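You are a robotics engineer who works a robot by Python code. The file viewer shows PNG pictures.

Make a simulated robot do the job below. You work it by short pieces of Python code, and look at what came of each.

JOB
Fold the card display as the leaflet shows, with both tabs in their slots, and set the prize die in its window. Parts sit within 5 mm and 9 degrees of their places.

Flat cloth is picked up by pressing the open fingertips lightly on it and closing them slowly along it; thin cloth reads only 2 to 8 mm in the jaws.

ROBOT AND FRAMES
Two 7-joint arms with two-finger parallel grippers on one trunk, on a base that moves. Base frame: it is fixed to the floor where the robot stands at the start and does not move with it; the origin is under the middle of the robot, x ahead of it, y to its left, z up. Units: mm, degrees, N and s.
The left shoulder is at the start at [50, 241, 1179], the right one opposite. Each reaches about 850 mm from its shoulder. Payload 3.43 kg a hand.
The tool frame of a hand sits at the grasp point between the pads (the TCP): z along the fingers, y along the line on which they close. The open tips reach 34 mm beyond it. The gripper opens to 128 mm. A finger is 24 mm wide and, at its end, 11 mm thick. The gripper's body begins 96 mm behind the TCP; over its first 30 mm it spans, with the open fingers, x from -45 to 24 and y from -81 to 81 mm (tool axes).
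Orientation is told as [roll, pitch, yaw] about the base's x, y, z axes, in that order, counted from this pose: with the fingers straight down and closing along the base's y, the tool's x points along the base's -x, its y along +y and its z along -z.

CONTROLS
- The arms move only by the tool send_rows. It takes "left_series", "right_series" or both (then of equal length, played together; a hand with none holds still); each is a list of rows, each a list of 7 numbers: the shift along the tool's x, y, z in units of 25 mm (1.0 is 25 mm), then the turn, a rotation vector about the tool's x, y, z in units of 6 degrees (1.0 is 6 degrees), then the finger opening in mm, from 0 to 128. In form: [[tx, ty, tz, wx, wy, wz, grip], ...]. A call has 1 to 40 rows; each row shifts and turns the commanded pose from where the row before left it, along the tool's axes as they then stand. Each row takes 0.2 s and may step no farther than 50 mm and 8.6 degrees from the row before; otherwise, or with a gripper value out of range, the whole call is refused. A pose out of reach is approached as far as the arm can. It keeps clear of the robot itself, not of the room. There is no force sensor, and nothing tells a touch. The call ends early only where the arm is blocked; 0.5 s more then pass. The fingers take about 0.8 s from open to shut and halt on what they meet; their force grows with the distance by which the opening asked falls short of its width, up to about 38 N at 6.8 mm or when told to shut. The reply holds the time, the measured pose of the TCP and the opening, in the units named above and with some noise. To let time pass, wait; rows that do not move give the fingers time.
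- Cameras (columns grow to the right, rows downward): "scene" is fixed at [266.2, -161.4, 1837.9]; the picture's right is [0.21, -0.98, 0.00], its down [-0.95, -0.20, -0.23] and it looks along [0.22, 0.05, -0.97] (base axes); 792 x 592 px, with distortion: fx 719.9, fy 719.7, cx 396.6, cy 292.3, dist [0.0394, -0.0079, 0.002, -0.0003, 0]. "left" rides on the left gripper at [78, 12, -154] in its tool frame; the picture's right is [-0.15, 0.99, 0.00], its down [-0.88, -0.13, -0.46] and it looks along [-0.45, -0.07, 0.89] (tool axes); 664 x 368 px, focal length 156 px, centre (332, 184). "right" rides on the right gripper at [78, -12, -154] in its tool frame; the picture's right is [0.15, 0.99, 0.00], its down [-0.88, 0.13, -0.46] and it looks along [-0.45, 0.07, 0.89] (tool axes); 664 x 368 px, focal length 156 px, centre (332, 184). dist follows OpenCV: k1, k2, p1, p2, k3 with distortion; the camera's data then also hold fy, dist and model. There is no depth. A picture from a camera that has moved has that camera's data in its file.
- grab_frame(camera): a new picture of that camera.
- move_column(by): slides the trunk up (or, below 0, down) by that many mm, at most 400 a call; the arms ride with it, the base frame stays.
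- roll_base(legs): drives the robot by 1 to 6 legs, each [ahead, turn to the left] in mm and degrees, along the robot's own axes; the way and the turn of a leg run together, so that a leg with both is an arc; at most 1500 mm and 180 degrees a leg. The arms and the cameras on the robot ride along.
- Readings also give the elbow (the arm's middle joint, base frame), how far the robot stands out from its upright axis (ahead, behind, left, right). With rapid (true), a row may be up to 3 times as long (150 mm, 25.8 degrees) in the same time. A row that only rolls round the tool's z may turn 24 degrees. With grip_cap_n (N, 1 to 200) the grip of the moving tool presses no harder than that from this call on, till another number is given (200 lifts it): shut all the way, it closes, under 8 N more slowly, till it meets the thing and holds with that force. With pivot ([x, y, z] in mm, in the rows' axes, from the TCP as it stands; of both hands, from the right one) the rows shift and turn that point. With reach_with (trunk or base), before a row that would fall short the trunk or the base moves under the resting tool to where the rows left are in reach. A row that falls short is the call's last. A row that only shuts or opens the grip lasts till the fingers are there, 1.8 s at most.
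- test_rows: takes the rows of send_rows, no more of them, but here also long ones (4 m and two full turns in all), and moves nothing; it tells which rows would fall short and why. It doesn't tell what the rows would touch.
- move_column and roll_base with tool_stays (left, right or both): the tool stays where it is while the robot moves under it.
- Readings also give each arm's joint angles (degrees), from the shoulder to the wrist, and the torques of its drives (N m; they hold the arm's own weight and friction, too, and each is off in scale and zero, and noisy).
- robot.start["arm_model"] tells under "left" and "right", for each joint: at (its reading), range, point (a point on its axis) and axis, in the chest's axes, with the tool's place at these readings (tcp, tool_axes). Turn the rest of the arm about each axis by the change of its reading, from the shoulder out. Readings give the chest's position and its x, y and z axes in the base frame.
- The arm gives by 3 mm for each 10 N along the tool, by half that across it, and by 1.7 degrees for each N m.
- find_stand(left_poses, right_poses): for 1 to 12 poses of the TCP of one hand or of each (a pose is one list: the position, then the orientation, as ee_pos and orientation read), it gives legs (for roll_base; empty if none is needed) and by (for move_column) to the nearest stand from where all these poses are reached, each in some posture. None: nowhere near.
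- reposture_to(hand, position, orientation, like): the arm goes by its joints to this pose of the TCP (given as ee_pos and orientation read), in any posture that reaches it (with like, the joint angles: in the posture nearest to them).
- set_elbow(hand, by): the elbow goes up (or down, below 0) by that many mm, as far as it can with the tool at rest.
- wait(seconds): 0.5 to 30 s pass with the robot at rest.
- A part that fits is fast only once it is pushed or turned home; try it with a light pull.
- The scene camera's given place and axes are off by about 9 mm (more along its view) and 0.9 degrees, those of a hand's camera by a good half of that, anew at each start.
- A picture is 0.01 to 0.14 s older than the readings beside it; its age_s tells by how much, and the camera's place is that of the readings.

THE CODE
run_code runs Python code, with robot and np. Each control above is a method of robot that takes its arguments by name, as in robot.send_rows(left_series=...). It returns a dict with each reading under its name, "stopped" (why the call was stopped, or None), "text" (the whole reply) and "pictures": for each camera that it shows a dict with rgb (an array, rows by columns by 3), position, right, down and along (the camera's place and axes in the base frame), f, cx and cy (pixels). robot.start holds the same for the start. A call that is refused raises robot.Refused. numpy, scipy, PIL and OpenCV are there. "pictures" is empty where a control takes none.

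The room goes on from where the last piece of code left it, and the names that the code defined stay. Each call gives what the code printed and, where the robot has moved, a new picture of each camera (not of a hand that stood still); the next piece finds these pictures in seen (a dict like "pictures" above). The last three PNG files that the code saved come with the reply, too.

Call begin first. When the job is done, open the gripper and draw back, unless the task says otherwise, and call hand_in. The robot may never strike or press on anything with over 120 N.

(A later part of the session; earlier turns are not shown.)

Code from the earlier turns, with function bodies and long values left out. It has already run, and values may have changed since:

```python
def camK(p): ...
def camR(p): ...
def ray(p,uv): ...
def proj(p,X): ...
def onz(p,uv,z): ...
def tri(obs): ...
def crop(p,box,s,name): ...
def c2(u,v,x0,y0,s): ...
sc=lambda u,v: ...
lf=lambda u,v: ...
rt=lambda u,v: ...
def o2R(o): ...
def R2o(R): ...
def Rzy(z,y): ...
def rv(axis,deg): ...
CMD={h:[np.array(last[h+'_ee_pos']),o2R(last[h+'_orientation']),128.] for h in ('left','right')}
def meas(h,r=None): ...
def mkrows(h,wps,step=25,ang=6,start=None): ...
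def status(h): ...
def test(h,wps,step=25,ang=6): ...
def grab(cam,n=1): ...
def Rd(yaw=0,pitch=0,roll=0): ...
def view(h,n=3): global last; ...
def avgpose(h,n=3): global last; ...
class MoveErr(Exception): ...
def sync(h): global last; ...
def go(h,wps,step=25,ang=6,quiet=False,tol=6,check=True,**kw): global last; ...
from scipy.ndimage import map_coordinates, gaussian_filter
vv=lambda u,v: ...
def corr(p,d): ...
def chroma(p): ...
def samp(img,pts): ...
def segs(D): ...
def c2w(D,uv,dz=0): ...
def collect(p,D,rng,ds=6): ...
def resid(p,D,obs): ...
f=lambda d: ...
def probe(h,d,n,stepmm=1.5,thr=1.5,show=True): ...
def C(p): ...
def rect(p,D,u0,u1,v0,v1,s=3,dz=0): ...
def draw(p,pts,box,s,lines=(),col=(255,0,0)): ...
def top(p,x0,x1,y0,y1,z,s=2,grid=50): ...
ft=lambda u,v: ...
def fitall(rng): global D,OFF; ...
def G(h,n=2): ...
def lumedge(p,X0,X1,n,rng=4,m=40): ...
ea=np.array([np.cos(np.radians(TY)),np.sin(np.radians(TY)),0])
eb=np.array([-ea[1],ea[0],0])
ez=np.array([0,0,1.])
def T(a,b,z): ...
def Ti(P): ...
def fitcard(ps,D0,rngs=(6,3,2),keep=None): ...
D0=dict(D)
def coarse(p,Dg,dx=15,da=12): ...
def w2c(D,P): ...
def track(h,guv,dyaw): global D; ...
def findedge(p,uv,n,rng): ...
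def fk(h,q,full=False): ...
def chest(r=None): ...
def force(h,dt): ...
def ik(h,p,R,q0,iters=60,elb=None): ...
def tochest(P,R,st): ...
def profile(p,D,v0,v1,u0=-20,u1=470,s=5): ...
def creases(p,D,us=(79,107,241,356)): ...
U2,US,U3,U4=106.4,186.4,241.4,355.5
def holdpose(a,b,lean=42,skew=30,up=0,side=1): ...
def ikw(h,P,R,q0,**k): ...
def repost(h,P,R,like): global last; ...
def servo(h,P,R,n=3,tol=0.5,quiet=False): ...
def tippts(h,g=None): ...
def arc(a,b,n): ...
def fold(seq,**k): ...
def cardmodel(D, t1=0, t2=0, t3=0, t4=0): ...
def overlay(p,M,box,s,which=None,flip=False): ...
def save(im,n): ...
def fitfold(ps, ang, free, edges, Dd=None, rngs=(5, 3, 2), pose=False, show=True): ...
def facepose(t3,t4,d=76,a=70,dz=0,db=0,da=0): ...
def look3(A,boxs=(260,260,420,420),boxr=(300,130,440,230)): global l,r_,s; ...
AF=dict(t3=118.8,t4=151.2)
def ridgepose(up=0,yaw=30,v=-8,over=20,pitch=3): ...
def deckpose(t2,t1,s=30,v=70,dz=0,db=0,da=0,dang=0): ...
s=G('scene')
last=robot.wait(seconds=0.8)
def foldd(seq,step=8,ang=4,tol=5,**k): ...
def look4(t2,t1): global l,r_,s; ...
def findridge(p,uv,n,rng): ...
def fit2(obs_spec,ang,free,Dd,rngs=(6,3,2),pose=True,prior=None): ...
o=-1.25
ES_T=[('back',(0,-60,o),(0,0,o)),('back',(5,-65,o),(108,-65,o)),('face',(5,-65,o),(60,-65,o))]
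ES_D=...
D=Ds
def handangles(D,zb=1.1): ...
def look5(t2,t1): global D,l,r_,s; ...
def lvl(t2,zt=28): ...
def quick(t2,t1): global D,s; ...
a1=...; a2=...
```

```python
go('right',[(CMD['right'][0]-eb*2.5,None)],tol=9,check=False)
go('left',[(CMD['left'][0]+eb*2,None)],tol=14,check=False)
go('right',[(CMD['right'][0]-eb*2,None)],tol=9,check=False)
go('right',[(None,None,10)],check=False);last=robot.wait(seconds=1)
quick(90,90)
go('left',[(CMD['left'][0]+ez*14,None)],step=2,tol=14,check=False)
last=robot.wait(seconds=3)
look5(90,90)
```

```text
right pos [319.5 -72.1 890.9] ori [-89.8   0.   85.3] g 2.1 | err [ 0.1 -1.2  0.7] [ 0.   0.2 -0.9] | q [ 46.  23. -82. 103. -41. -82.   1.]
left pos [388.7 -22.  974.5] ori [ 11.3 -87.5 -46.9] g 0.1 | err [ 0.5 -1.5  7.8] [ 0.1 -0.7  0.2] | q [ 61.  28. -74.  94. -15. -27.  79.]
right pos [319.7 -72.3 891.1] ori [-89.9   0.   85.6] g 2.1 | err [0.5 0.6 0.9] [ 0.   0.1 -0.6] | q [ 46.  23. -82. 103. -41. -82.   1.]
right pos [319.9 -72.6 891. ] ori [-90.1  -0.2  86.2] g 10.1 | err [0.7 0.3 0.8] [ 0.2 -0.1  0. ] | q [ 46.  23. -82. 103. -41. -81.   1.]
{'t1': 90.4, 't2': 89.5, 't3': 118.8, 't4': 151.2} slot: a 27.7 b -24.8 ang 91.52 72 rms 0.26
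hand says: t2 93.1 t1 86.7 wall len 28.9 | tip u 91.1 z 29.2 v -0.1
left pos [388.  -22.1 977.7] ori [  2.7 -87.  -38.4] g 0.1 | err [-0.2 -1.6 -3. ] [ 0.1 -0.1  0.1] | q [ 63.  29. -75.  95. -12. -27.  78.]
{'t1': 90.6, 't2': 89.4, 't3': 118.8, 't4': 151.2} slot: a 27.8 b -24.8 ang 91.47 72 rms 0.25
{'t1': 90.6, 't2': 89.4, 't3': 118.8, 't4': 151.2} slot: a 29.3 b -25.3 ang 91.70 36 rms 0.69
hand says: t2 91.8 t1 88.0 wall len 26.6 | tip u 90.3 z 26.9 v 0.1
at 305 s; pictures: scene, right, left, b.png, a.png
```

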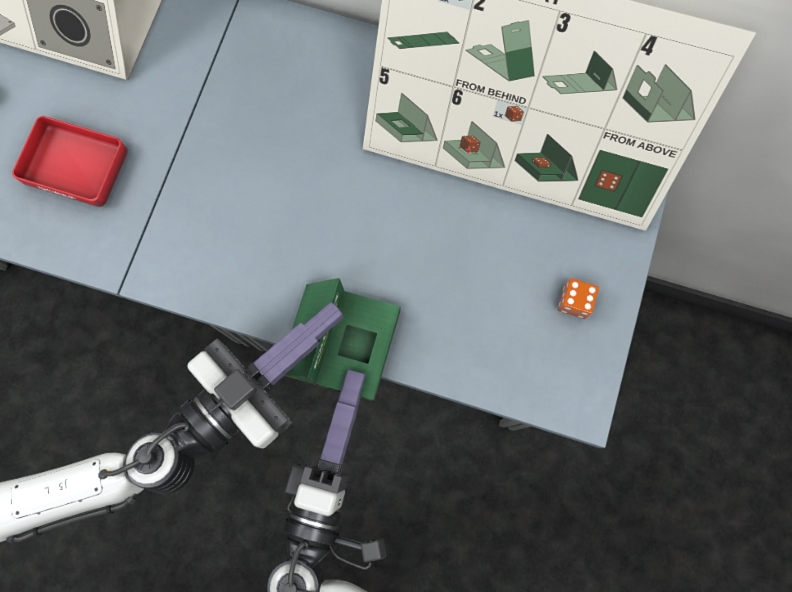

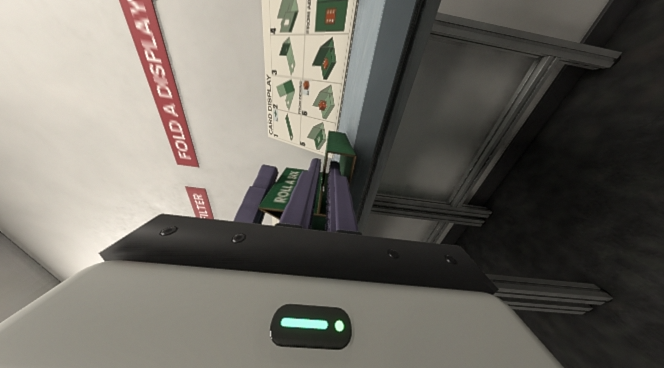

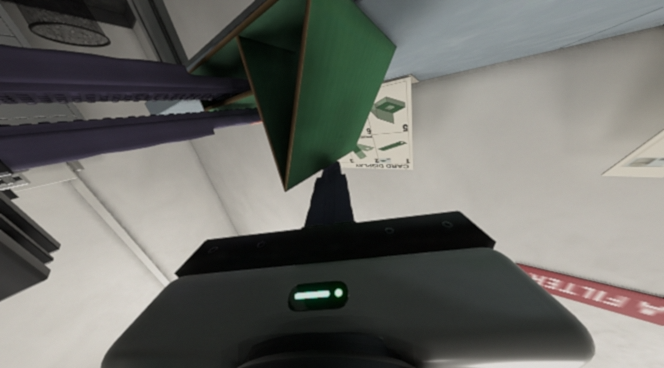

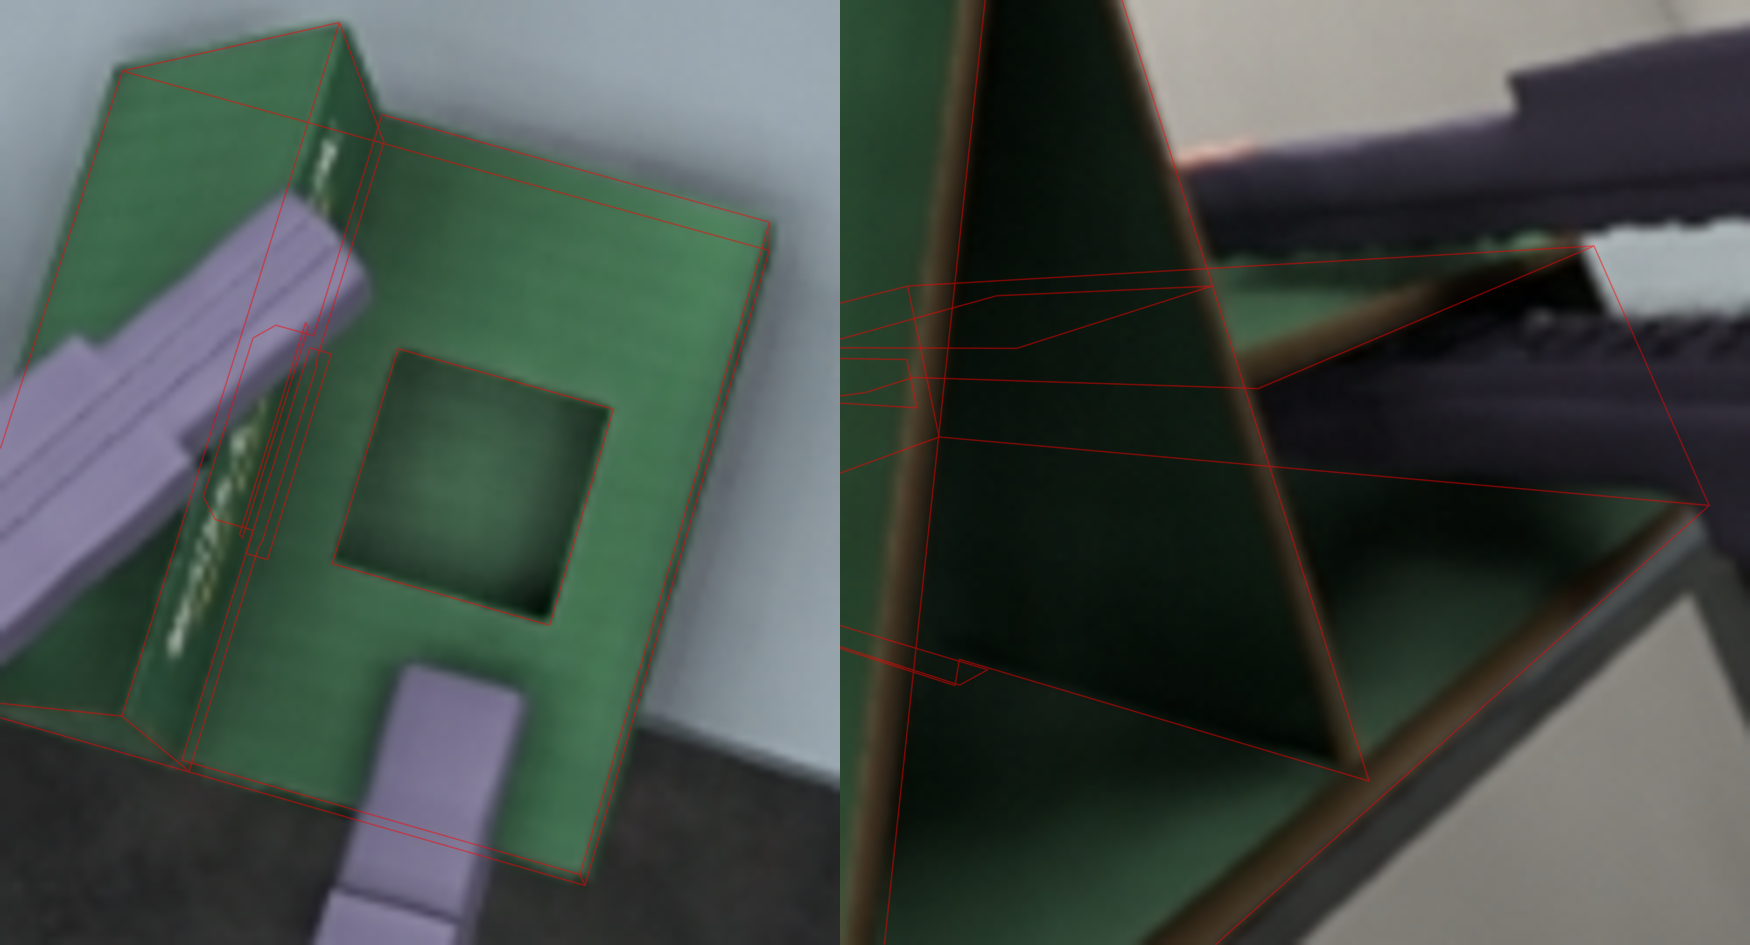

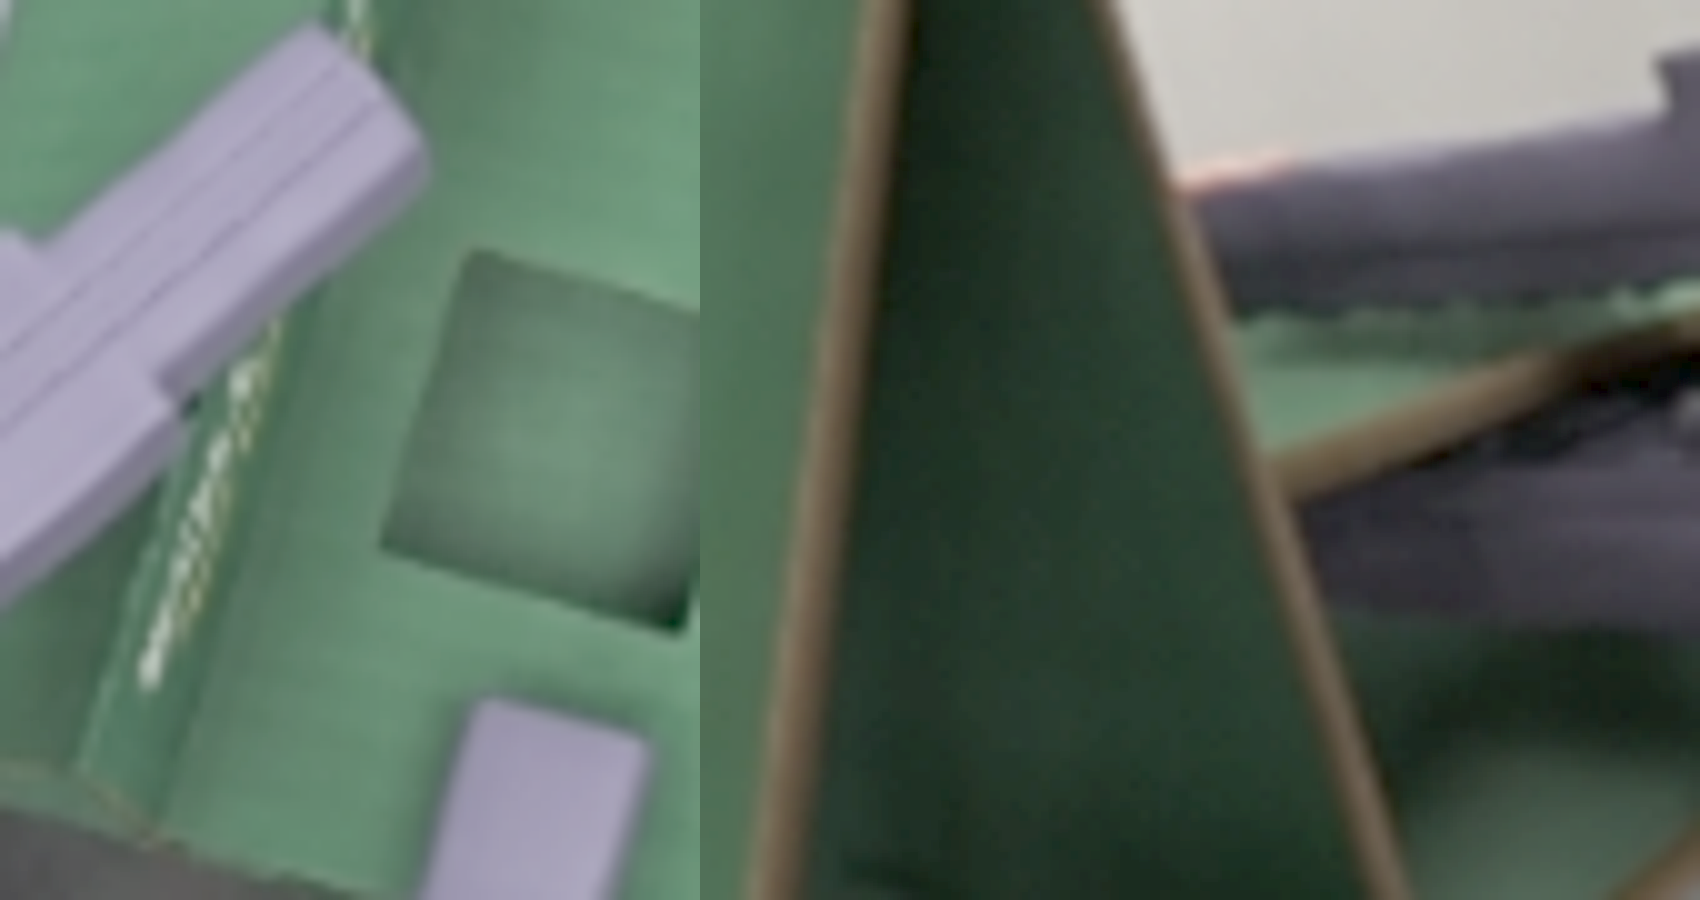

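```python
go('left',[(CMD['left'][0]+ez*25,None)],step=8)
Pl=CMD['left'][0]-CMD['left'][1][:,2]*90+eb*30
go('left',[(Pl,None)],step=15)
go('right',[(None,None,0)],grip_cap_n=15,check=False);last=robot.wait(seconds=0.8);status('right')
go('right',[(CMD['right'][0]+ez*1.0+ea*4,None)],step=2,check=False)
go('right',[(CMD['right'][0]+ea*56,None)],step=5)
go('right',[(CMD['right'][0]-ez*1.0,None)],check=False)
go('right',[(None,None,12)],check=False);last=robot.wait(seconds=0.8)
go('right',[(CMD['right'][0]-ea*50,None)],step=6)
D['x']+=60*ea[0];D['y']+=60*ea[1]
s=G('scene',3)
ES_T2=[('back',(0,-60,o),(0,60,o)),('back',(5,-65,o),(108,-65,o)),('face',(5,-65,o),(60,-65,o)),('back',(3,65,o),(25,65,o))]
ES_D2=[('deck',(3,-65,o),(75,-65,o)),('deck',(3,65,o),(75,65,o)),('wall',(28,-60,o),(28,55,o))]
A,D=fit2([(s,'e',ES_T2+ES_D2)],dict(t1=90,t2=90,**AF),['t1','t2'],D,rngs=(5,3,2),prior=lambda A,E:[(A['t1']+A['t2']-180)/0.05])
save(overlay(s,cardmodel(D,**A),(280,220,430,380),6),'b.png')
```

```text
left pos [ 388.3  -23.4 1003.9] ori [  3.9 -86.8 -39.7] g 0.1 | err [ 0.1 -2.9 -1.8] [ 0.3  0.  -0. ] | q [ 68.  30. -77.  96.  -7. -29.  78.]
left pos [ 319.    59.9 1007.9] ori [  3.4 -86.9 -39. ] g 0.1 | err [ 0.7 -2.  -2.5] [ 0.2 -0.   0.2] | q [ 63.  49. -75. 117.  -8. -30.  79.]
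right pos [320.5 -71.3 890.3] ori [-89.9   0.   86.2] g 1.8 | err [1.3 1.6 0.1] [0.  0.1 0. ] | q [ 47.  23. -83. 103. -40. -82.   2.]
right pos [320.5 -71.2 890.8] ori [-89.9  -0.1  86.2] g 1.8 | err [1.3 1.7 0.6] [0.1 0.1 0. ] | q [ 47.  23. -83. 103. -40. -82.   2.]
right pos [322.5 -73.1 890.5] ori [-89.8   0.   86.1] g 1.8 | err [-0.7  0.2 -0.7] [ 0.   0.2 -0.1] | q [ 48.  23. -82. 103. -40. -81.   2.]
right pos [380.2 -77.8 891.4] ori [-89.9  -0.1  86.1] g 1.8 | err [1.3 1.1 0.2] [ 0.1  0.1 -0.1] | q [ 51.  21. -80.  92. -38. -73.   4.]
right pos [379.2 -79.1 890.3] ori [-89.8  -0.1  86.2] g 1.8 | err [ 0.3 -0.2  0.1] [0.1 0.2 0. ] | q [ 50.  21. -80.  92. -38. -73.   4.]
right pos [379.2 -79.1 890.4] ori [-89.8  -0.1  86.2] g 11.8 | err [ 0.3 -0.2  0.2] [0.1 0.2 0. ] | q [ 50.  21. -80.  92. -38. -73.   4.]
right pos [329.9 -74.2 889. ] ori [-89.8   0.   86.2] g 11.8 | err [ 0.8 -0.3 -1.2] [0.  0.2 0. ] | q [ 47.  23. -82. 102. -40. -80.   2.]
{'t1': 90.4, 't2': 89.6, 't3': 118.8, 't4': 151.2} slot: a 86.9 b -24.6 ang 91.33 91 rms 0.38
at 318 s; pictures: scene, right, left, b.png
```

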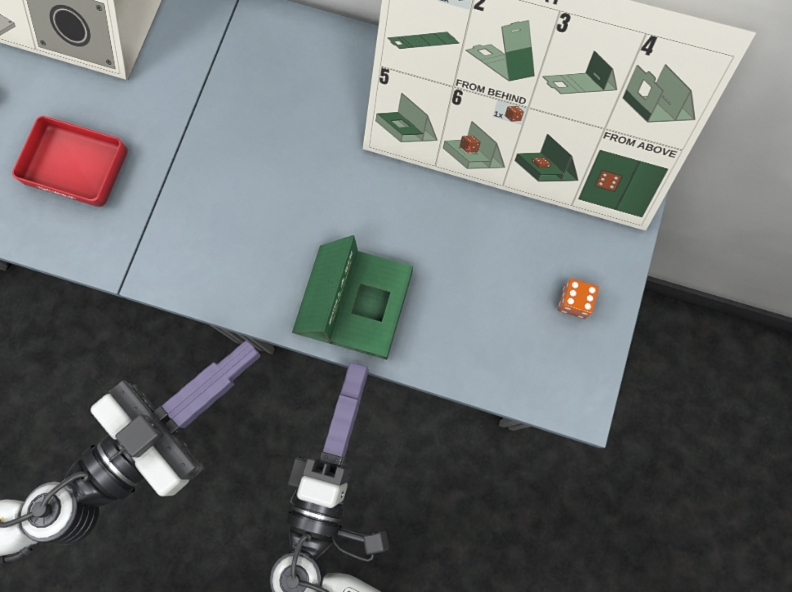

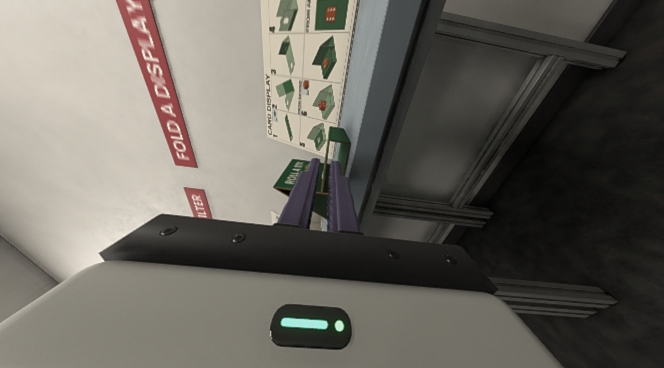

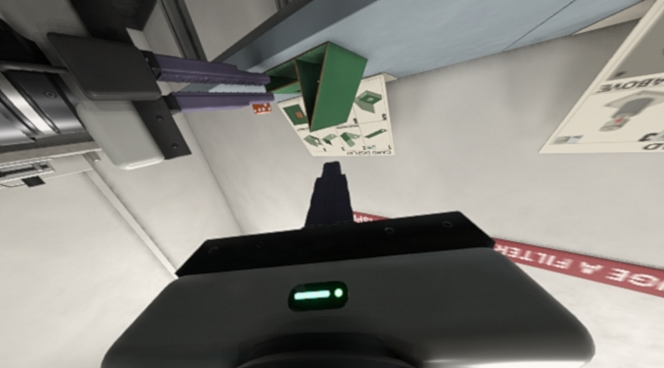

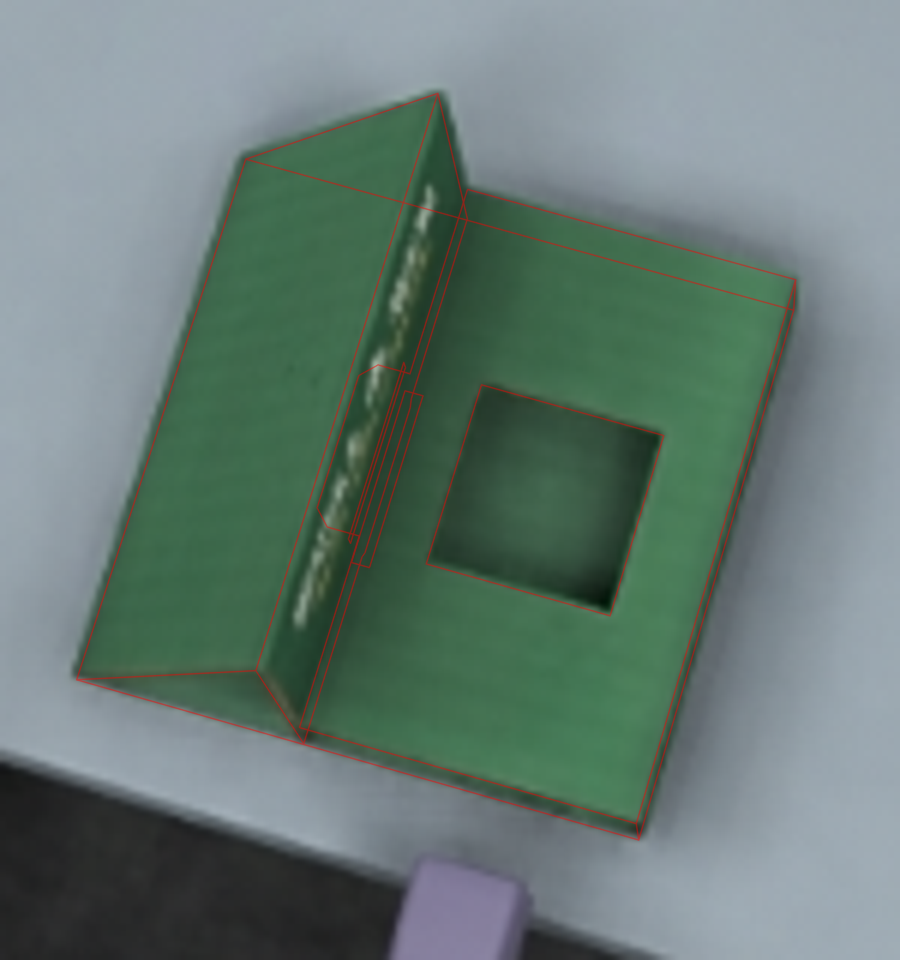

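```python
go('left',[(T(-90,230,1030),Rzy(ea-0.5*eb-0.6*ez,eb))],ang=8)
Rs=Rzy(ea,eb)
go('right',[(T(-80,-70,930),None,128),(T(-70,-30,990),Rs)],ang=8)
go('right',[(T(60,0,990),Rs)],step=15)
go('right',[(T(60,0,972),Rs)],step=8)
r_=G('right',3);print(Ti(C(r_)['position']))
gam=lambda im:(255*(im/255.)**0.6).astype(np.uint8)
save(gam(draw(r_,[],(200,20,400,200),7)[::-1,::-1]),'a.png')
```

```text
left pos [ 301.2  236.1 1029.1] ori [-23.5 -59.1  -5.7] g 0.1 | err [ 0.3 -1.8 -0.9] [-0.2 -0.  -0.2] | q [100.  75. -96. 117.  78. -32.  32.]
right pos [295.6 -23.3 990.3] ori [ 46.4 -89.8 -52.1] g 127.9 | err [ 1.1 -0.5  0.3] [0.2 0.1 0.1] | q [ 35.   6. -60. 110. -47. -81.  61.]
right pos [425.9  -6.6 991.4] ori [ 35.7 -89.8 -41.5] g 127.9 | err [-1.  -0.5  1.4] [0.1 0.1 0. ] | q [ 48.  -1. -55.  80. -42. -65.  70.]
right pos [427.1  -4.6 973.3] ori [ 55.9 -90.  -61.8] g 127.9 | err [0.2 1.5 1.3] [ 0.   0.  -0.1] | q [ 46.  -1. -56.  78. -44. -64.  73.]
[-88.5  -0.8 902.6]
at 327 s; pictures: scene, right, left, a.png
```

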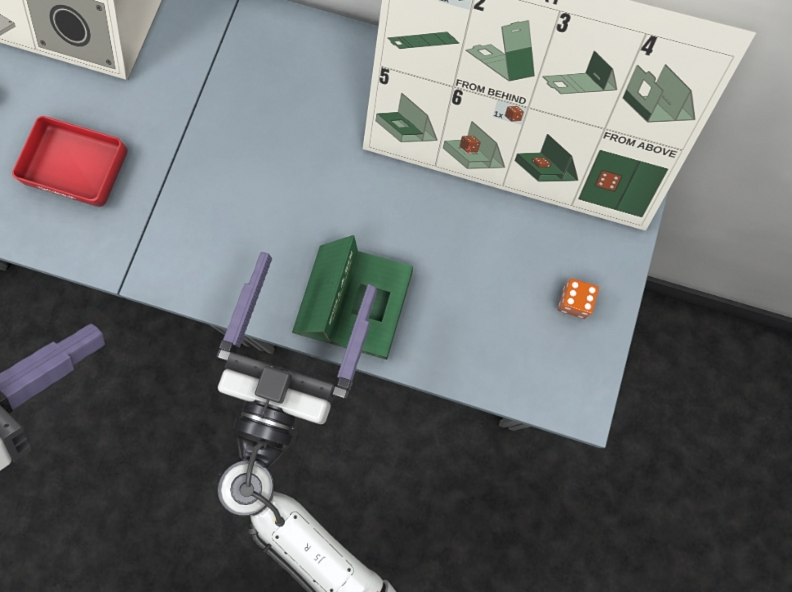

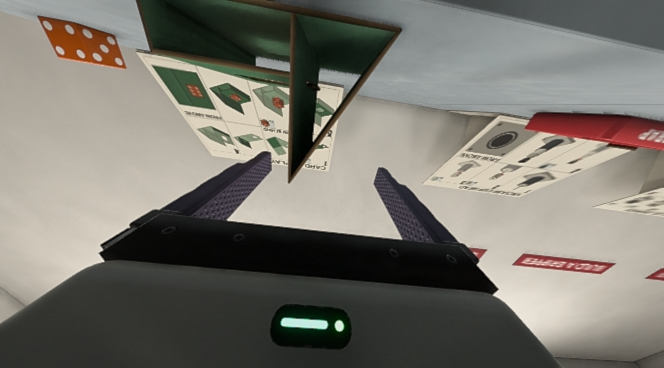

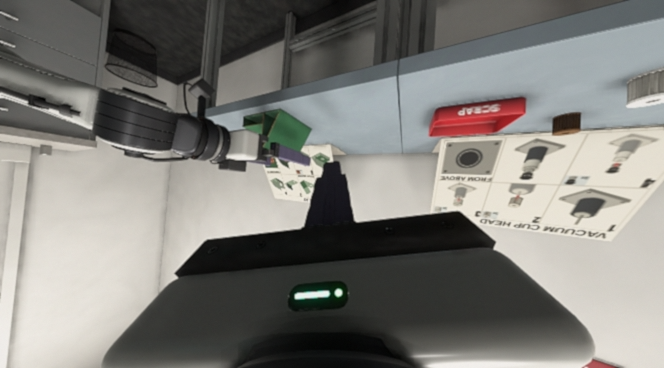

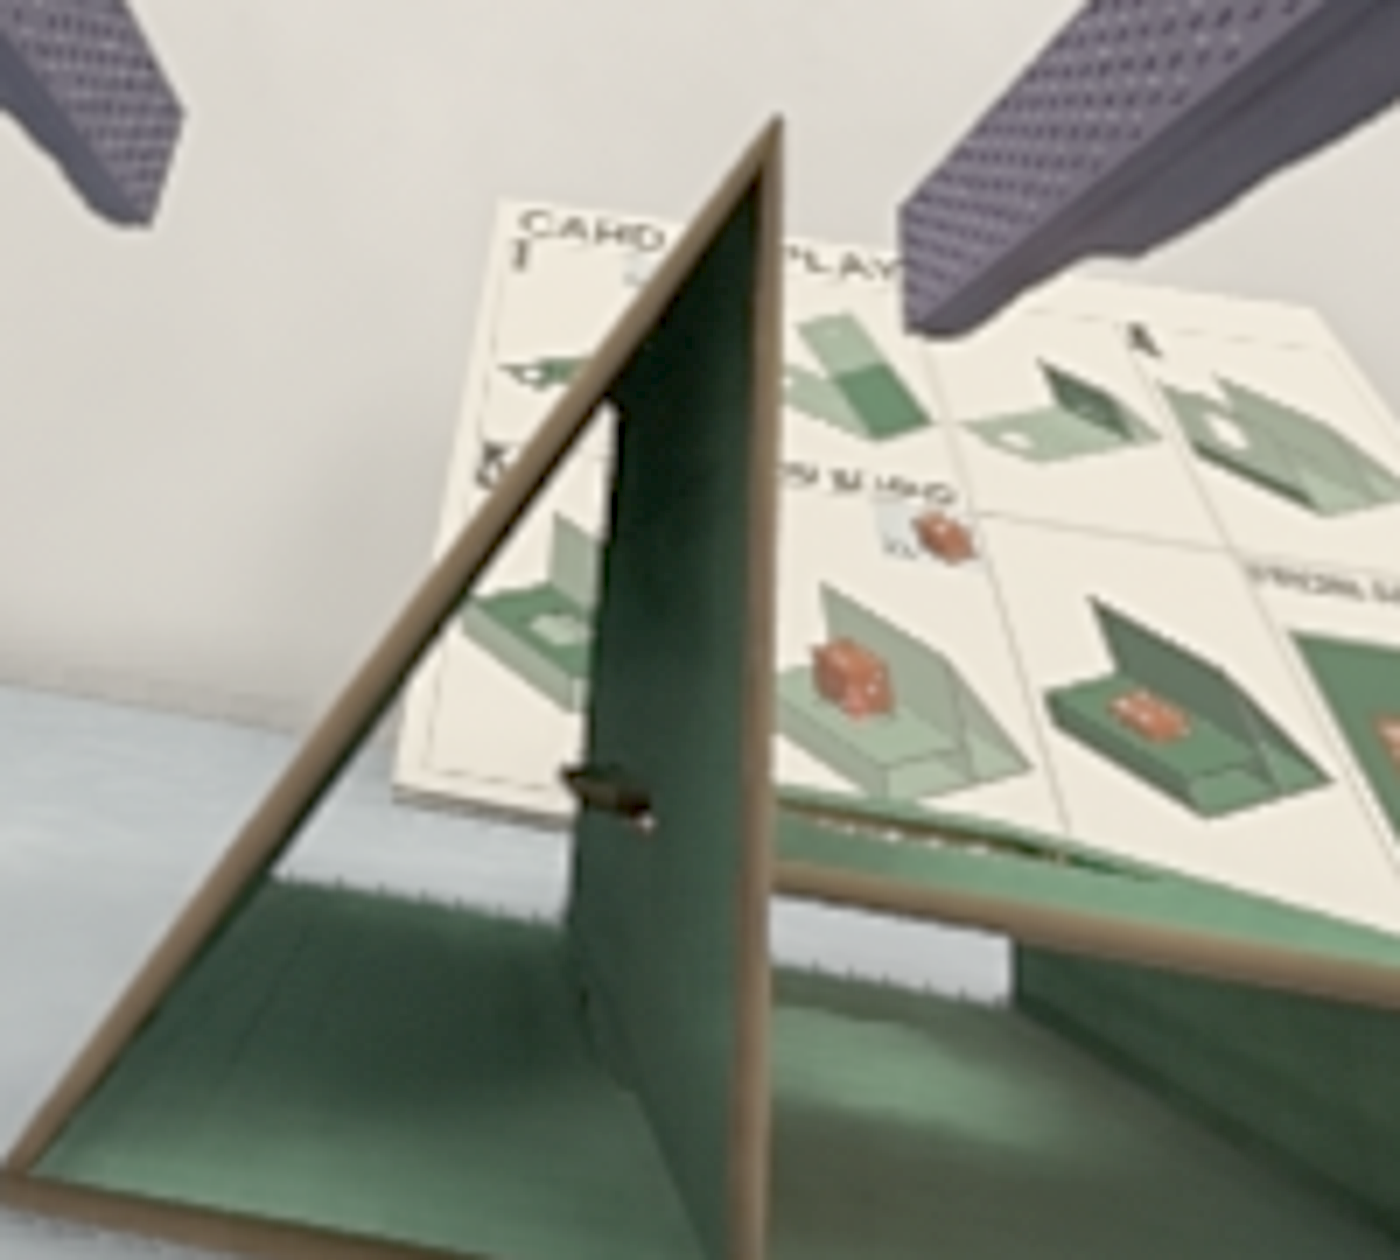

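```python
go('right',[(T(60,0,990),Rs)],step=8)
go('right',[(T(-60,-40,1010),Rs),([170,-260,1010],Rd(20,-25))],ang=8)
go('left',[([150,200,1010],Rd(-30,-15))],ang=8)
last=robot.move_column(by=70);print(last['stopped'])
last=robot.roll_base(legs=[[300,0]]);print(last['text'])
sync('left');sync('right')
```

```text
right pos [426.7  -5.8 991.2] ori [ 21.  -89.9 -26.8] g 127.9 | err [-0.2  0.3  1.2] [ 0.   0.1 -0. ] | q [ 47.  -1. -54.  80. -42. -65.  70.]
right pos [ 169.3 -259.9 1011. ] ori [ -0.2 -24.7  20.1] g 127.9 | err [-0.7  0.1  1. ] [-0.3  0.2  0. ] | q [  55.   50.  -20.  126.   76. -116.   33.]
left pos [ 151.5  196.6 1007.7] ori [  0.4 -15.3 -29.8] g 0.1 | err [ 1.5 -3.4 -2.3] [ 0.2 -0.5  0.3] | q [116.  57. -95. 122. 102. -85.  36.]
None
clock: 337.5
left_ee_pos: [452.0, 195.3, 1077.9]
left_orientation: [0.3, -15.3, -29.8]
left_grip_width: 0.1
left_joint angles: [116.1, 57.0, -95.4, 122.3, 101.7, -84.1, 36.0]
left_joint torques: [11.33, -3.18, 5.57, -1.92, -0.19, 0.11, 0.18]
left_elbow: [255.9, 486.6, 1265.9]
right_ee_pos: [468.8, -258.1, 1080.3]
right_orientation: [-0.1, -24.9, 20.2]
right_grip_width: 127.9
right_joint angles: [54.6, 50.4, -20.9, 126.5, 75.9, -115.2, 33.2]
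right_joint torques: [7.3, 4.33, 2.79, 0.29, -0.11, 0.41, 0.05]
right_elbow: [268.8, -473.4, 1081.3]
trunk travel left (down, up): [-356.0, 45.0]
robot x, y, heading: [39.7, -0.4, 0.2]
stands out: [478.0, 280.0, 551.0, 550.0]
chest position: [40.3, 0.1, 1185.1]
chest axes: [[1.0, 0.0001, -0.0003], [-0.0001, 1.0, 0.0], [0.0003, 0.0, 1.0]]
at 338 s; pictures: scene, right, left
```

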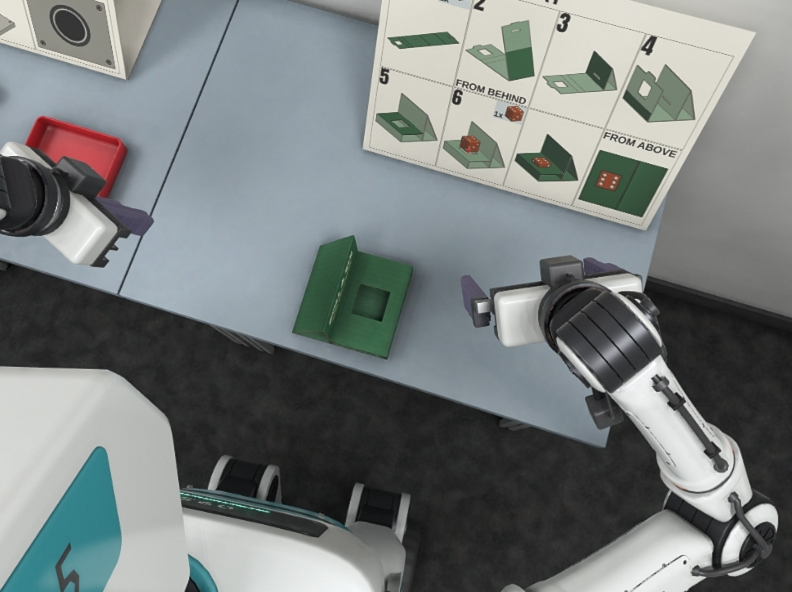

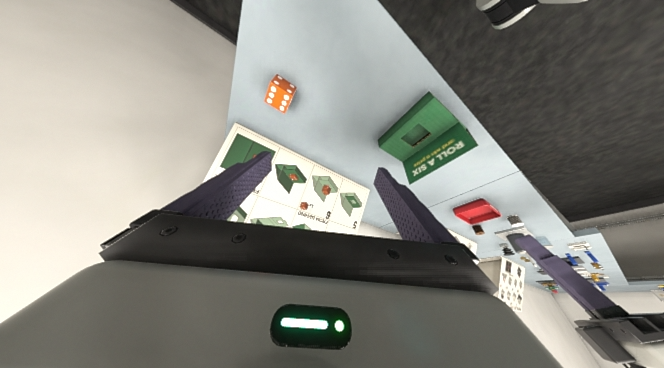

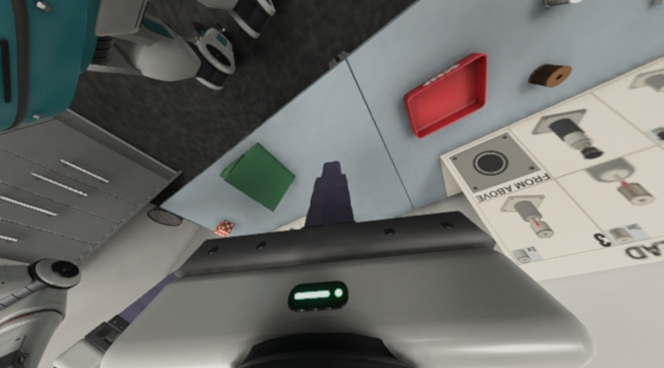

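```python
go('left',[([380,330,1080],Rd(-30,0),60)],ang=8)
q,e=ikw('right',[430,-300,1070],Rd(50,0),[100,50,-90,110,100,-90,10]);print(q,e)
repost('right',[430,-300,1070],Rd(50,0),q)
AD=dict(t1=90,t2=90,**AF)
def wincen(D): return cardmodel(D,**AD)['deck'](40.4,0)
Wc=wincen(D);print(Wc)
go('right',[([Wc[0],Wc[1]-30,1020],Rd(D['yaw']),4),([Wc[0],Wc[1]-10,1010],None),([Wc[0],Wc[1],945],None)],step=15,ang=8)
r_=G('right');s=G('scene')
save(overlay(r_,cardmodel(D,**AD),(220,60,440,240),6,['deck','wall','face']),'a.png')
```

```text
left pos [ 378.1  330.4 1080.5] ori [ -0.5  -0.3 -29.8] g 59.6 | err [-1.9  0.4  0.5] [-0.6 -0.   0.2] | q [ 118.   76.  -94.  122.  109. -105.   19.]
[ 114.4   65.   -95.8  114.2  106.2 -100.7    0.2] 6.71898416164294e-16
None
right pos [ 430.1 -299.8 1069.4] ori [ 0.2  0.  49.9] g 127.9 | err [ 0.1  0.2 -0.6] [ 0.1  0.2 -0.1] | q [ 110.   65.  -90.  114.  105. -103.    1.]
[448.1 -72.7 889. ]
right pos [448.2 -74.1 944. ] ori [ 0.2  0.  85.4] g 26.7 | err [ 0.1 -1.4 -1. ] [ 0.   0.2 -0.1] | q [ 95.  27. -97. 107.  93. -85.  -6.]
at 350 s; pictures: scene, right, left, a.png
```

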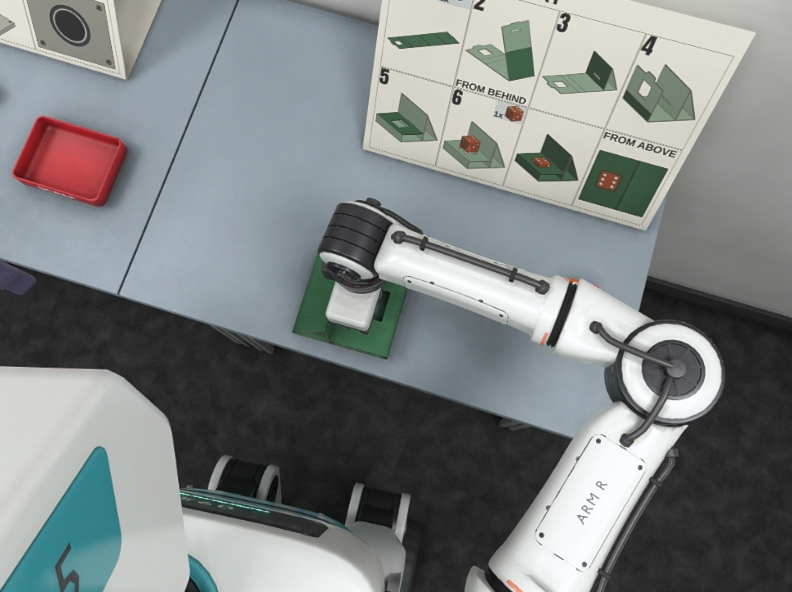

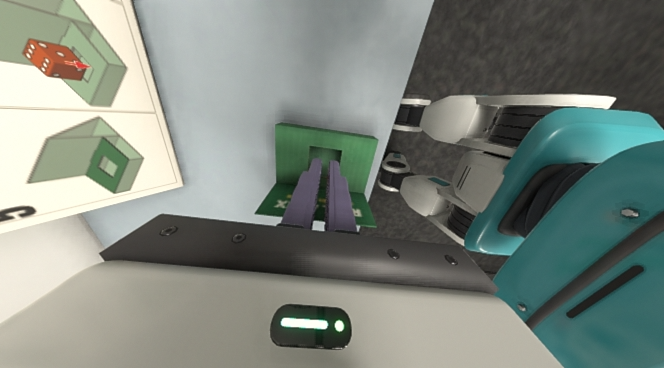

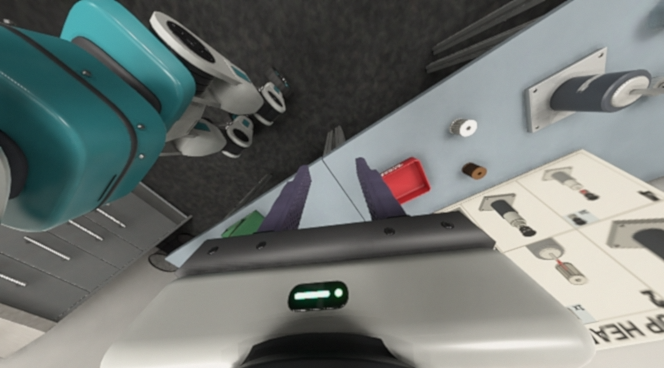

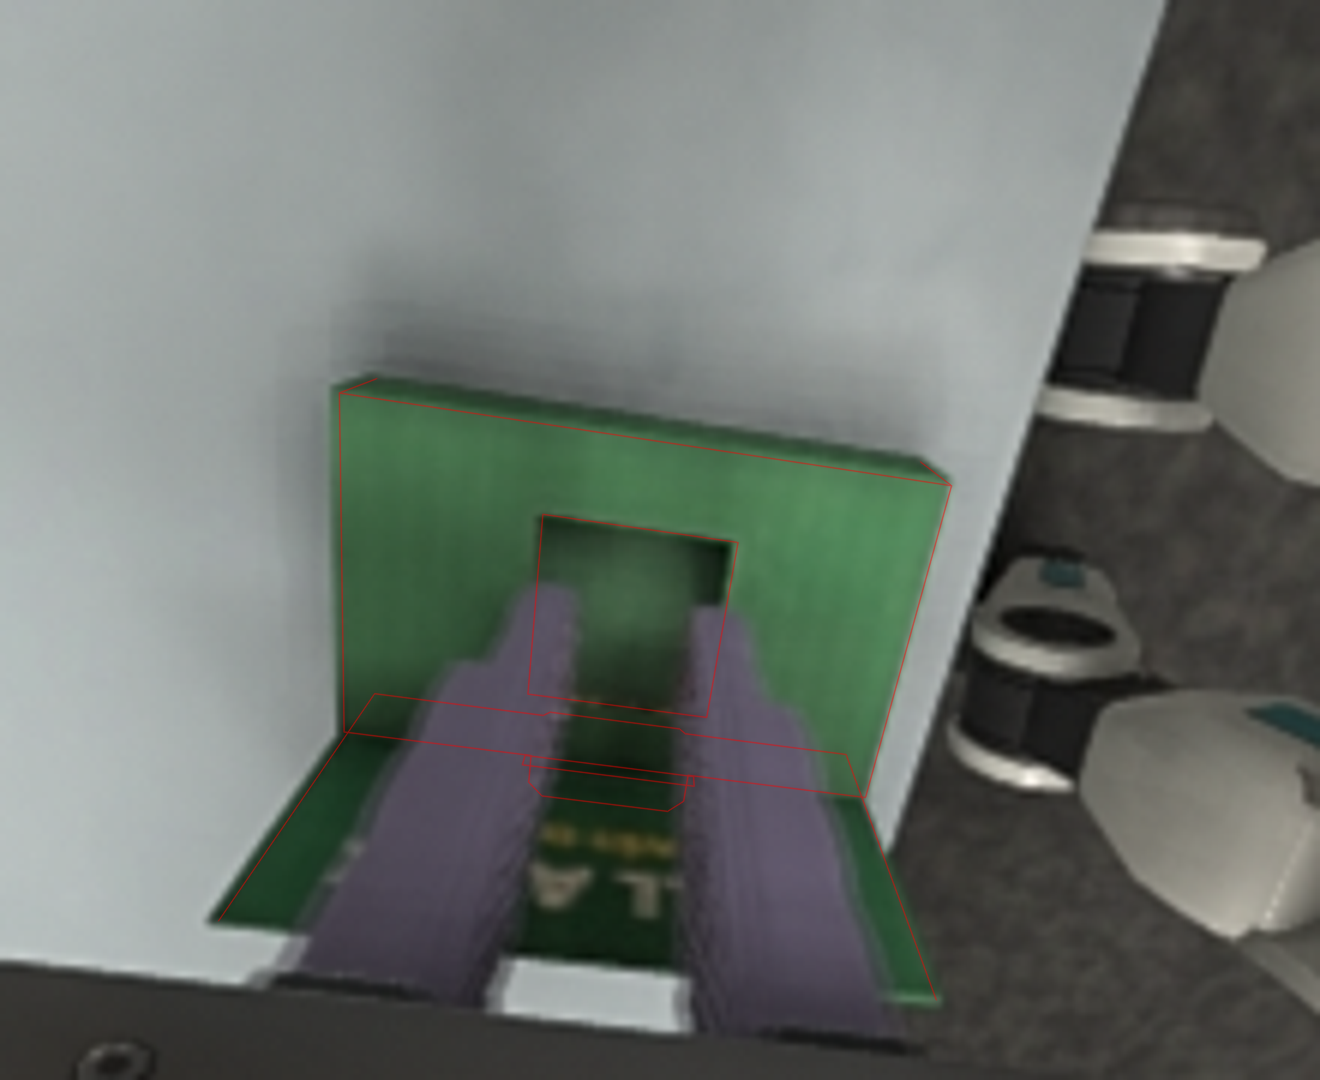

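```python
last=robot.wait(seconds=1.5);status('right')
assert last['right_grip_width']<8
go('right',[([Wc[0],Wc[1],928],None)],step=8)
go('right',[([Wc[0],Wc[1],915],None)],step=4,tol=3.5)
go('right',[(None,None,17)]);last=robot.wait(seconds=0.5)
r_=G('right')
save(overlay(r_,cardmodel(D,**AD),(240,90,420,240),7,['deck','wall','face']),'a.png')
W0=wincen(D0|dict(x=408.6,y=104.8,yaw=-5.85));print(W0)
r=test('right',[([500,0,915],Rd(40)),([W0[0],W0[1],915],Rd(-5.85))],step=100,ang=45)
```

```text
right pos [448.2 -74.2 944. ] ori [ 0.2  0.  85.5] g 6.5 | err [ 0.1 -1.5 -1. ] [ 0.   0.2 -0. ] | q [ 95.  27. -97. 107.  93. -85.  -6.]
right pos [448.  -74.1 928.2] ori [-0.2  0.  85.4] g 4.0 | err [-0.1 -1.4  0.2] [-0.  -0.2 -0.1] | q [ 94.  27. -99. 107.  91. -82.  -5.]
right pos [448.2 -73.8 914.4] ori [-0.1  0.  85.4] g 4.0 | err [ 0.1 -1.1 -0.6] [-0.  -0.1 -0.1] | q [ 92.  26. -99. 107.  89. -81.  -5.]
right pos [448.2 -73.7 914.5] ori [-0.1  0.  85.4] g 17.2 | err [ 0.1 -1.  -0.5] [-0.  -0.1 -0.1] | q [ 92.  26. -99. 107.  89. -81.  -5.]
[554.6  89.8 889. ]
4 every row is in reach
at 356 s; pictures: scene, right, a.png
```

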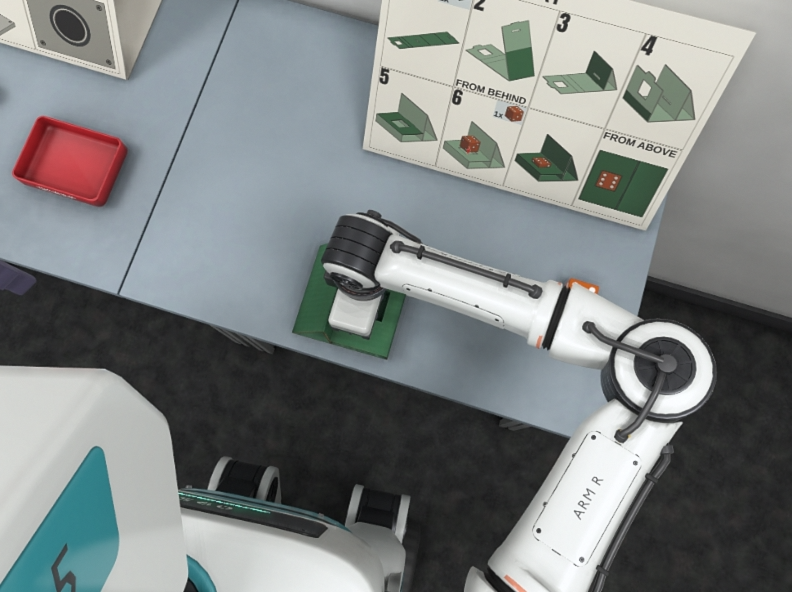

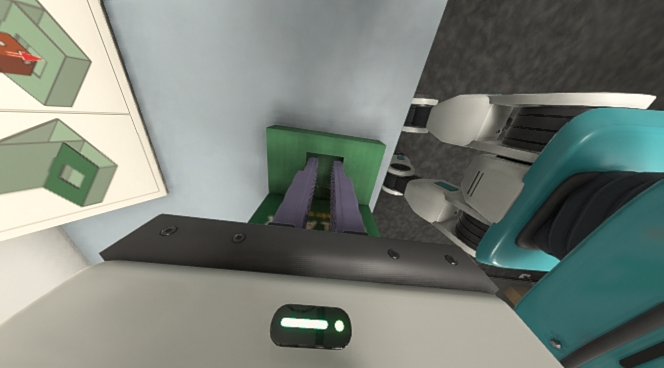

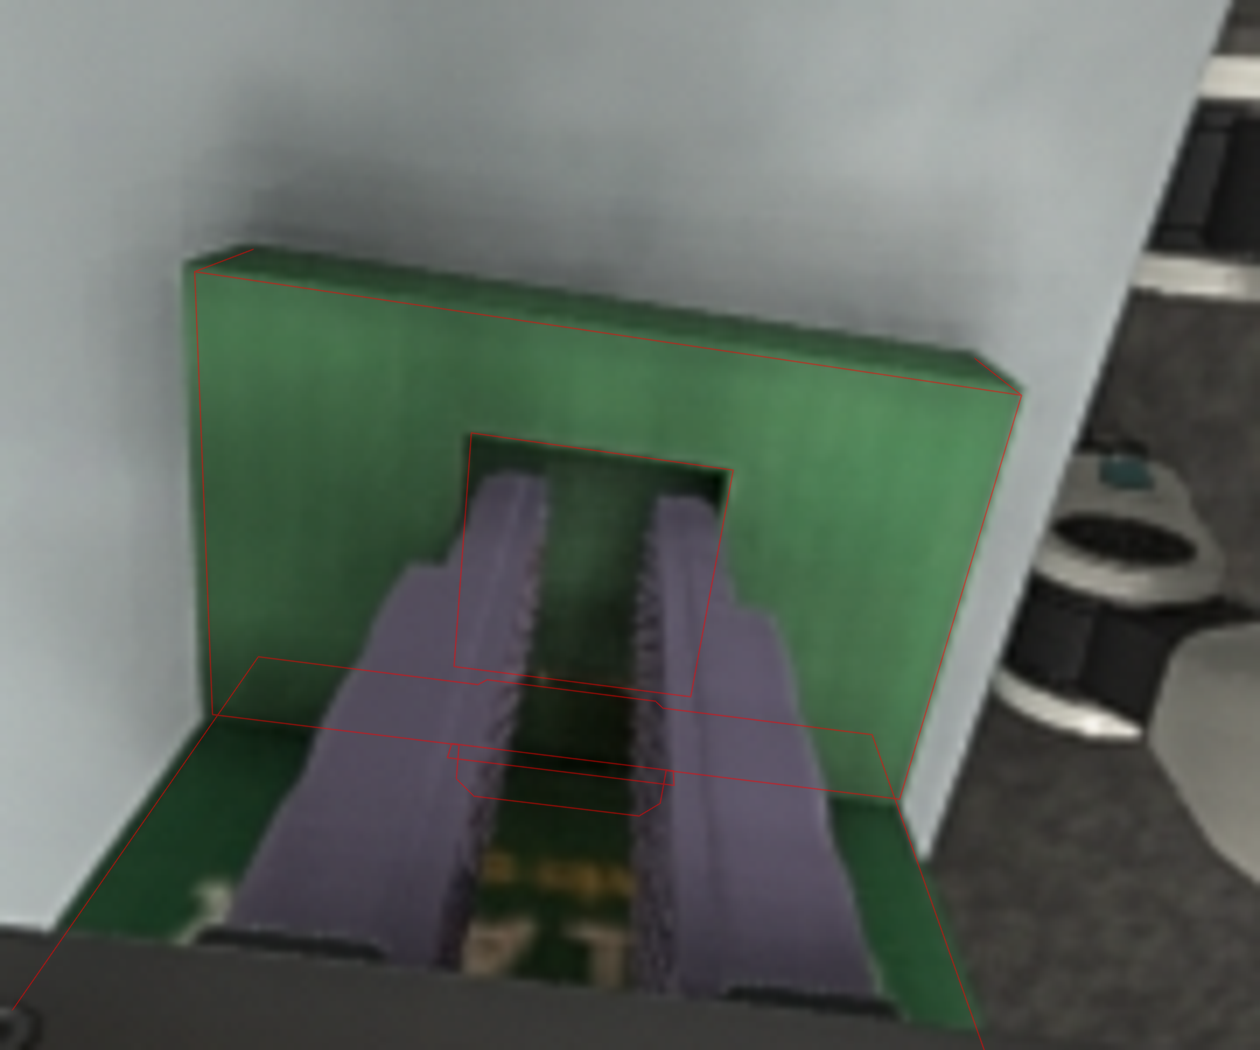

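```python
ER=[('deck',(3,-65,o),(75,-65,o)),('deck',(3,65,o),(75,65,o)),('wall',(0,-58,o),(0,58,o)),('face',(45,-65,o),(68,-65,o)),('face',(45,65,o),(68,65,o))]
def guess(dx=0,dyaw=0):
    P,R=meas('right');yaw=R2o(R)[2]+dyaw;r=np.radians(yaw);E=dict(D);u=U2+40.4-dx
    E.update(yaw=yaw,x=P[0]-u*np.cos(r),y=P[1]-u*np.sin(r));return E
def locate():
    global D,r_
    r_=G('right');best=None
    import io,contextlib
    Cc=gaussian_filter(np.clip(chroma(r_),0,25),1.2);q=C(r_)
    ins=[(s_,v) for s_ in np.linspace(5,75,8) for v in(-61,61)]+[(3,v) for v in np.linspace(-55,55,10)]
    outs=[(s_,v) for s_ in np.linspace(5,70,8) for v in(-69,69)]+[(-12,v) for v in np.linspace(-55,55,10)]
    for dx in np.arange(-12,12.1,2):
        for dy in np.arange(-14,14.1,2):
            E=guess(dx,dy);f=cardmodel(E,**AD)['deck']
            sc_=samp(Cc,proj(q,[f(*x) for x in ins])).sum()-samp(Cc,proj(q,[f(*x) for x in outs])).sum()
            if best is None or sc_>best[0]: best=(sc_,E)
    A,D=fit2([(r_,'e',ER)],AD,[],best[1],rngs=(5,3,2))
    print('window',wincen(D),'yaw %.1f'%D['yaw'],'hand',meas('right')[0],last['right_orientation'])
    save(overlay(r_,cardmodel(D,**AD),(240,90,420,240),7,['deck','wall','face']),'a.png')
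go('right',[([495,15,915],Rd(42))],step=6,ang=3)
locate()
```

```text
right pos [495.1  14.8 914.3] ori [-0.1  0.2 42.1] g 17.2 | err [ 0.1 -0.2 -0.7] [-0.2  0.1  0.1] | q [ 90.   8. -97.  84.  91. -83.  33.]
{'t1': 90.0, 't2': 90.0, 't3': 118.8, 't4': 151.2} slot: a 145.6 b 52.2 ang 47.94 47 rms 0.25
window [487.9  10.7 889. ] yaw 42.1 hand [495.1  14.8 914.3] [-0.1, 0.2, 42.1]
at 359 s; pictures: scene, right, a.png
```

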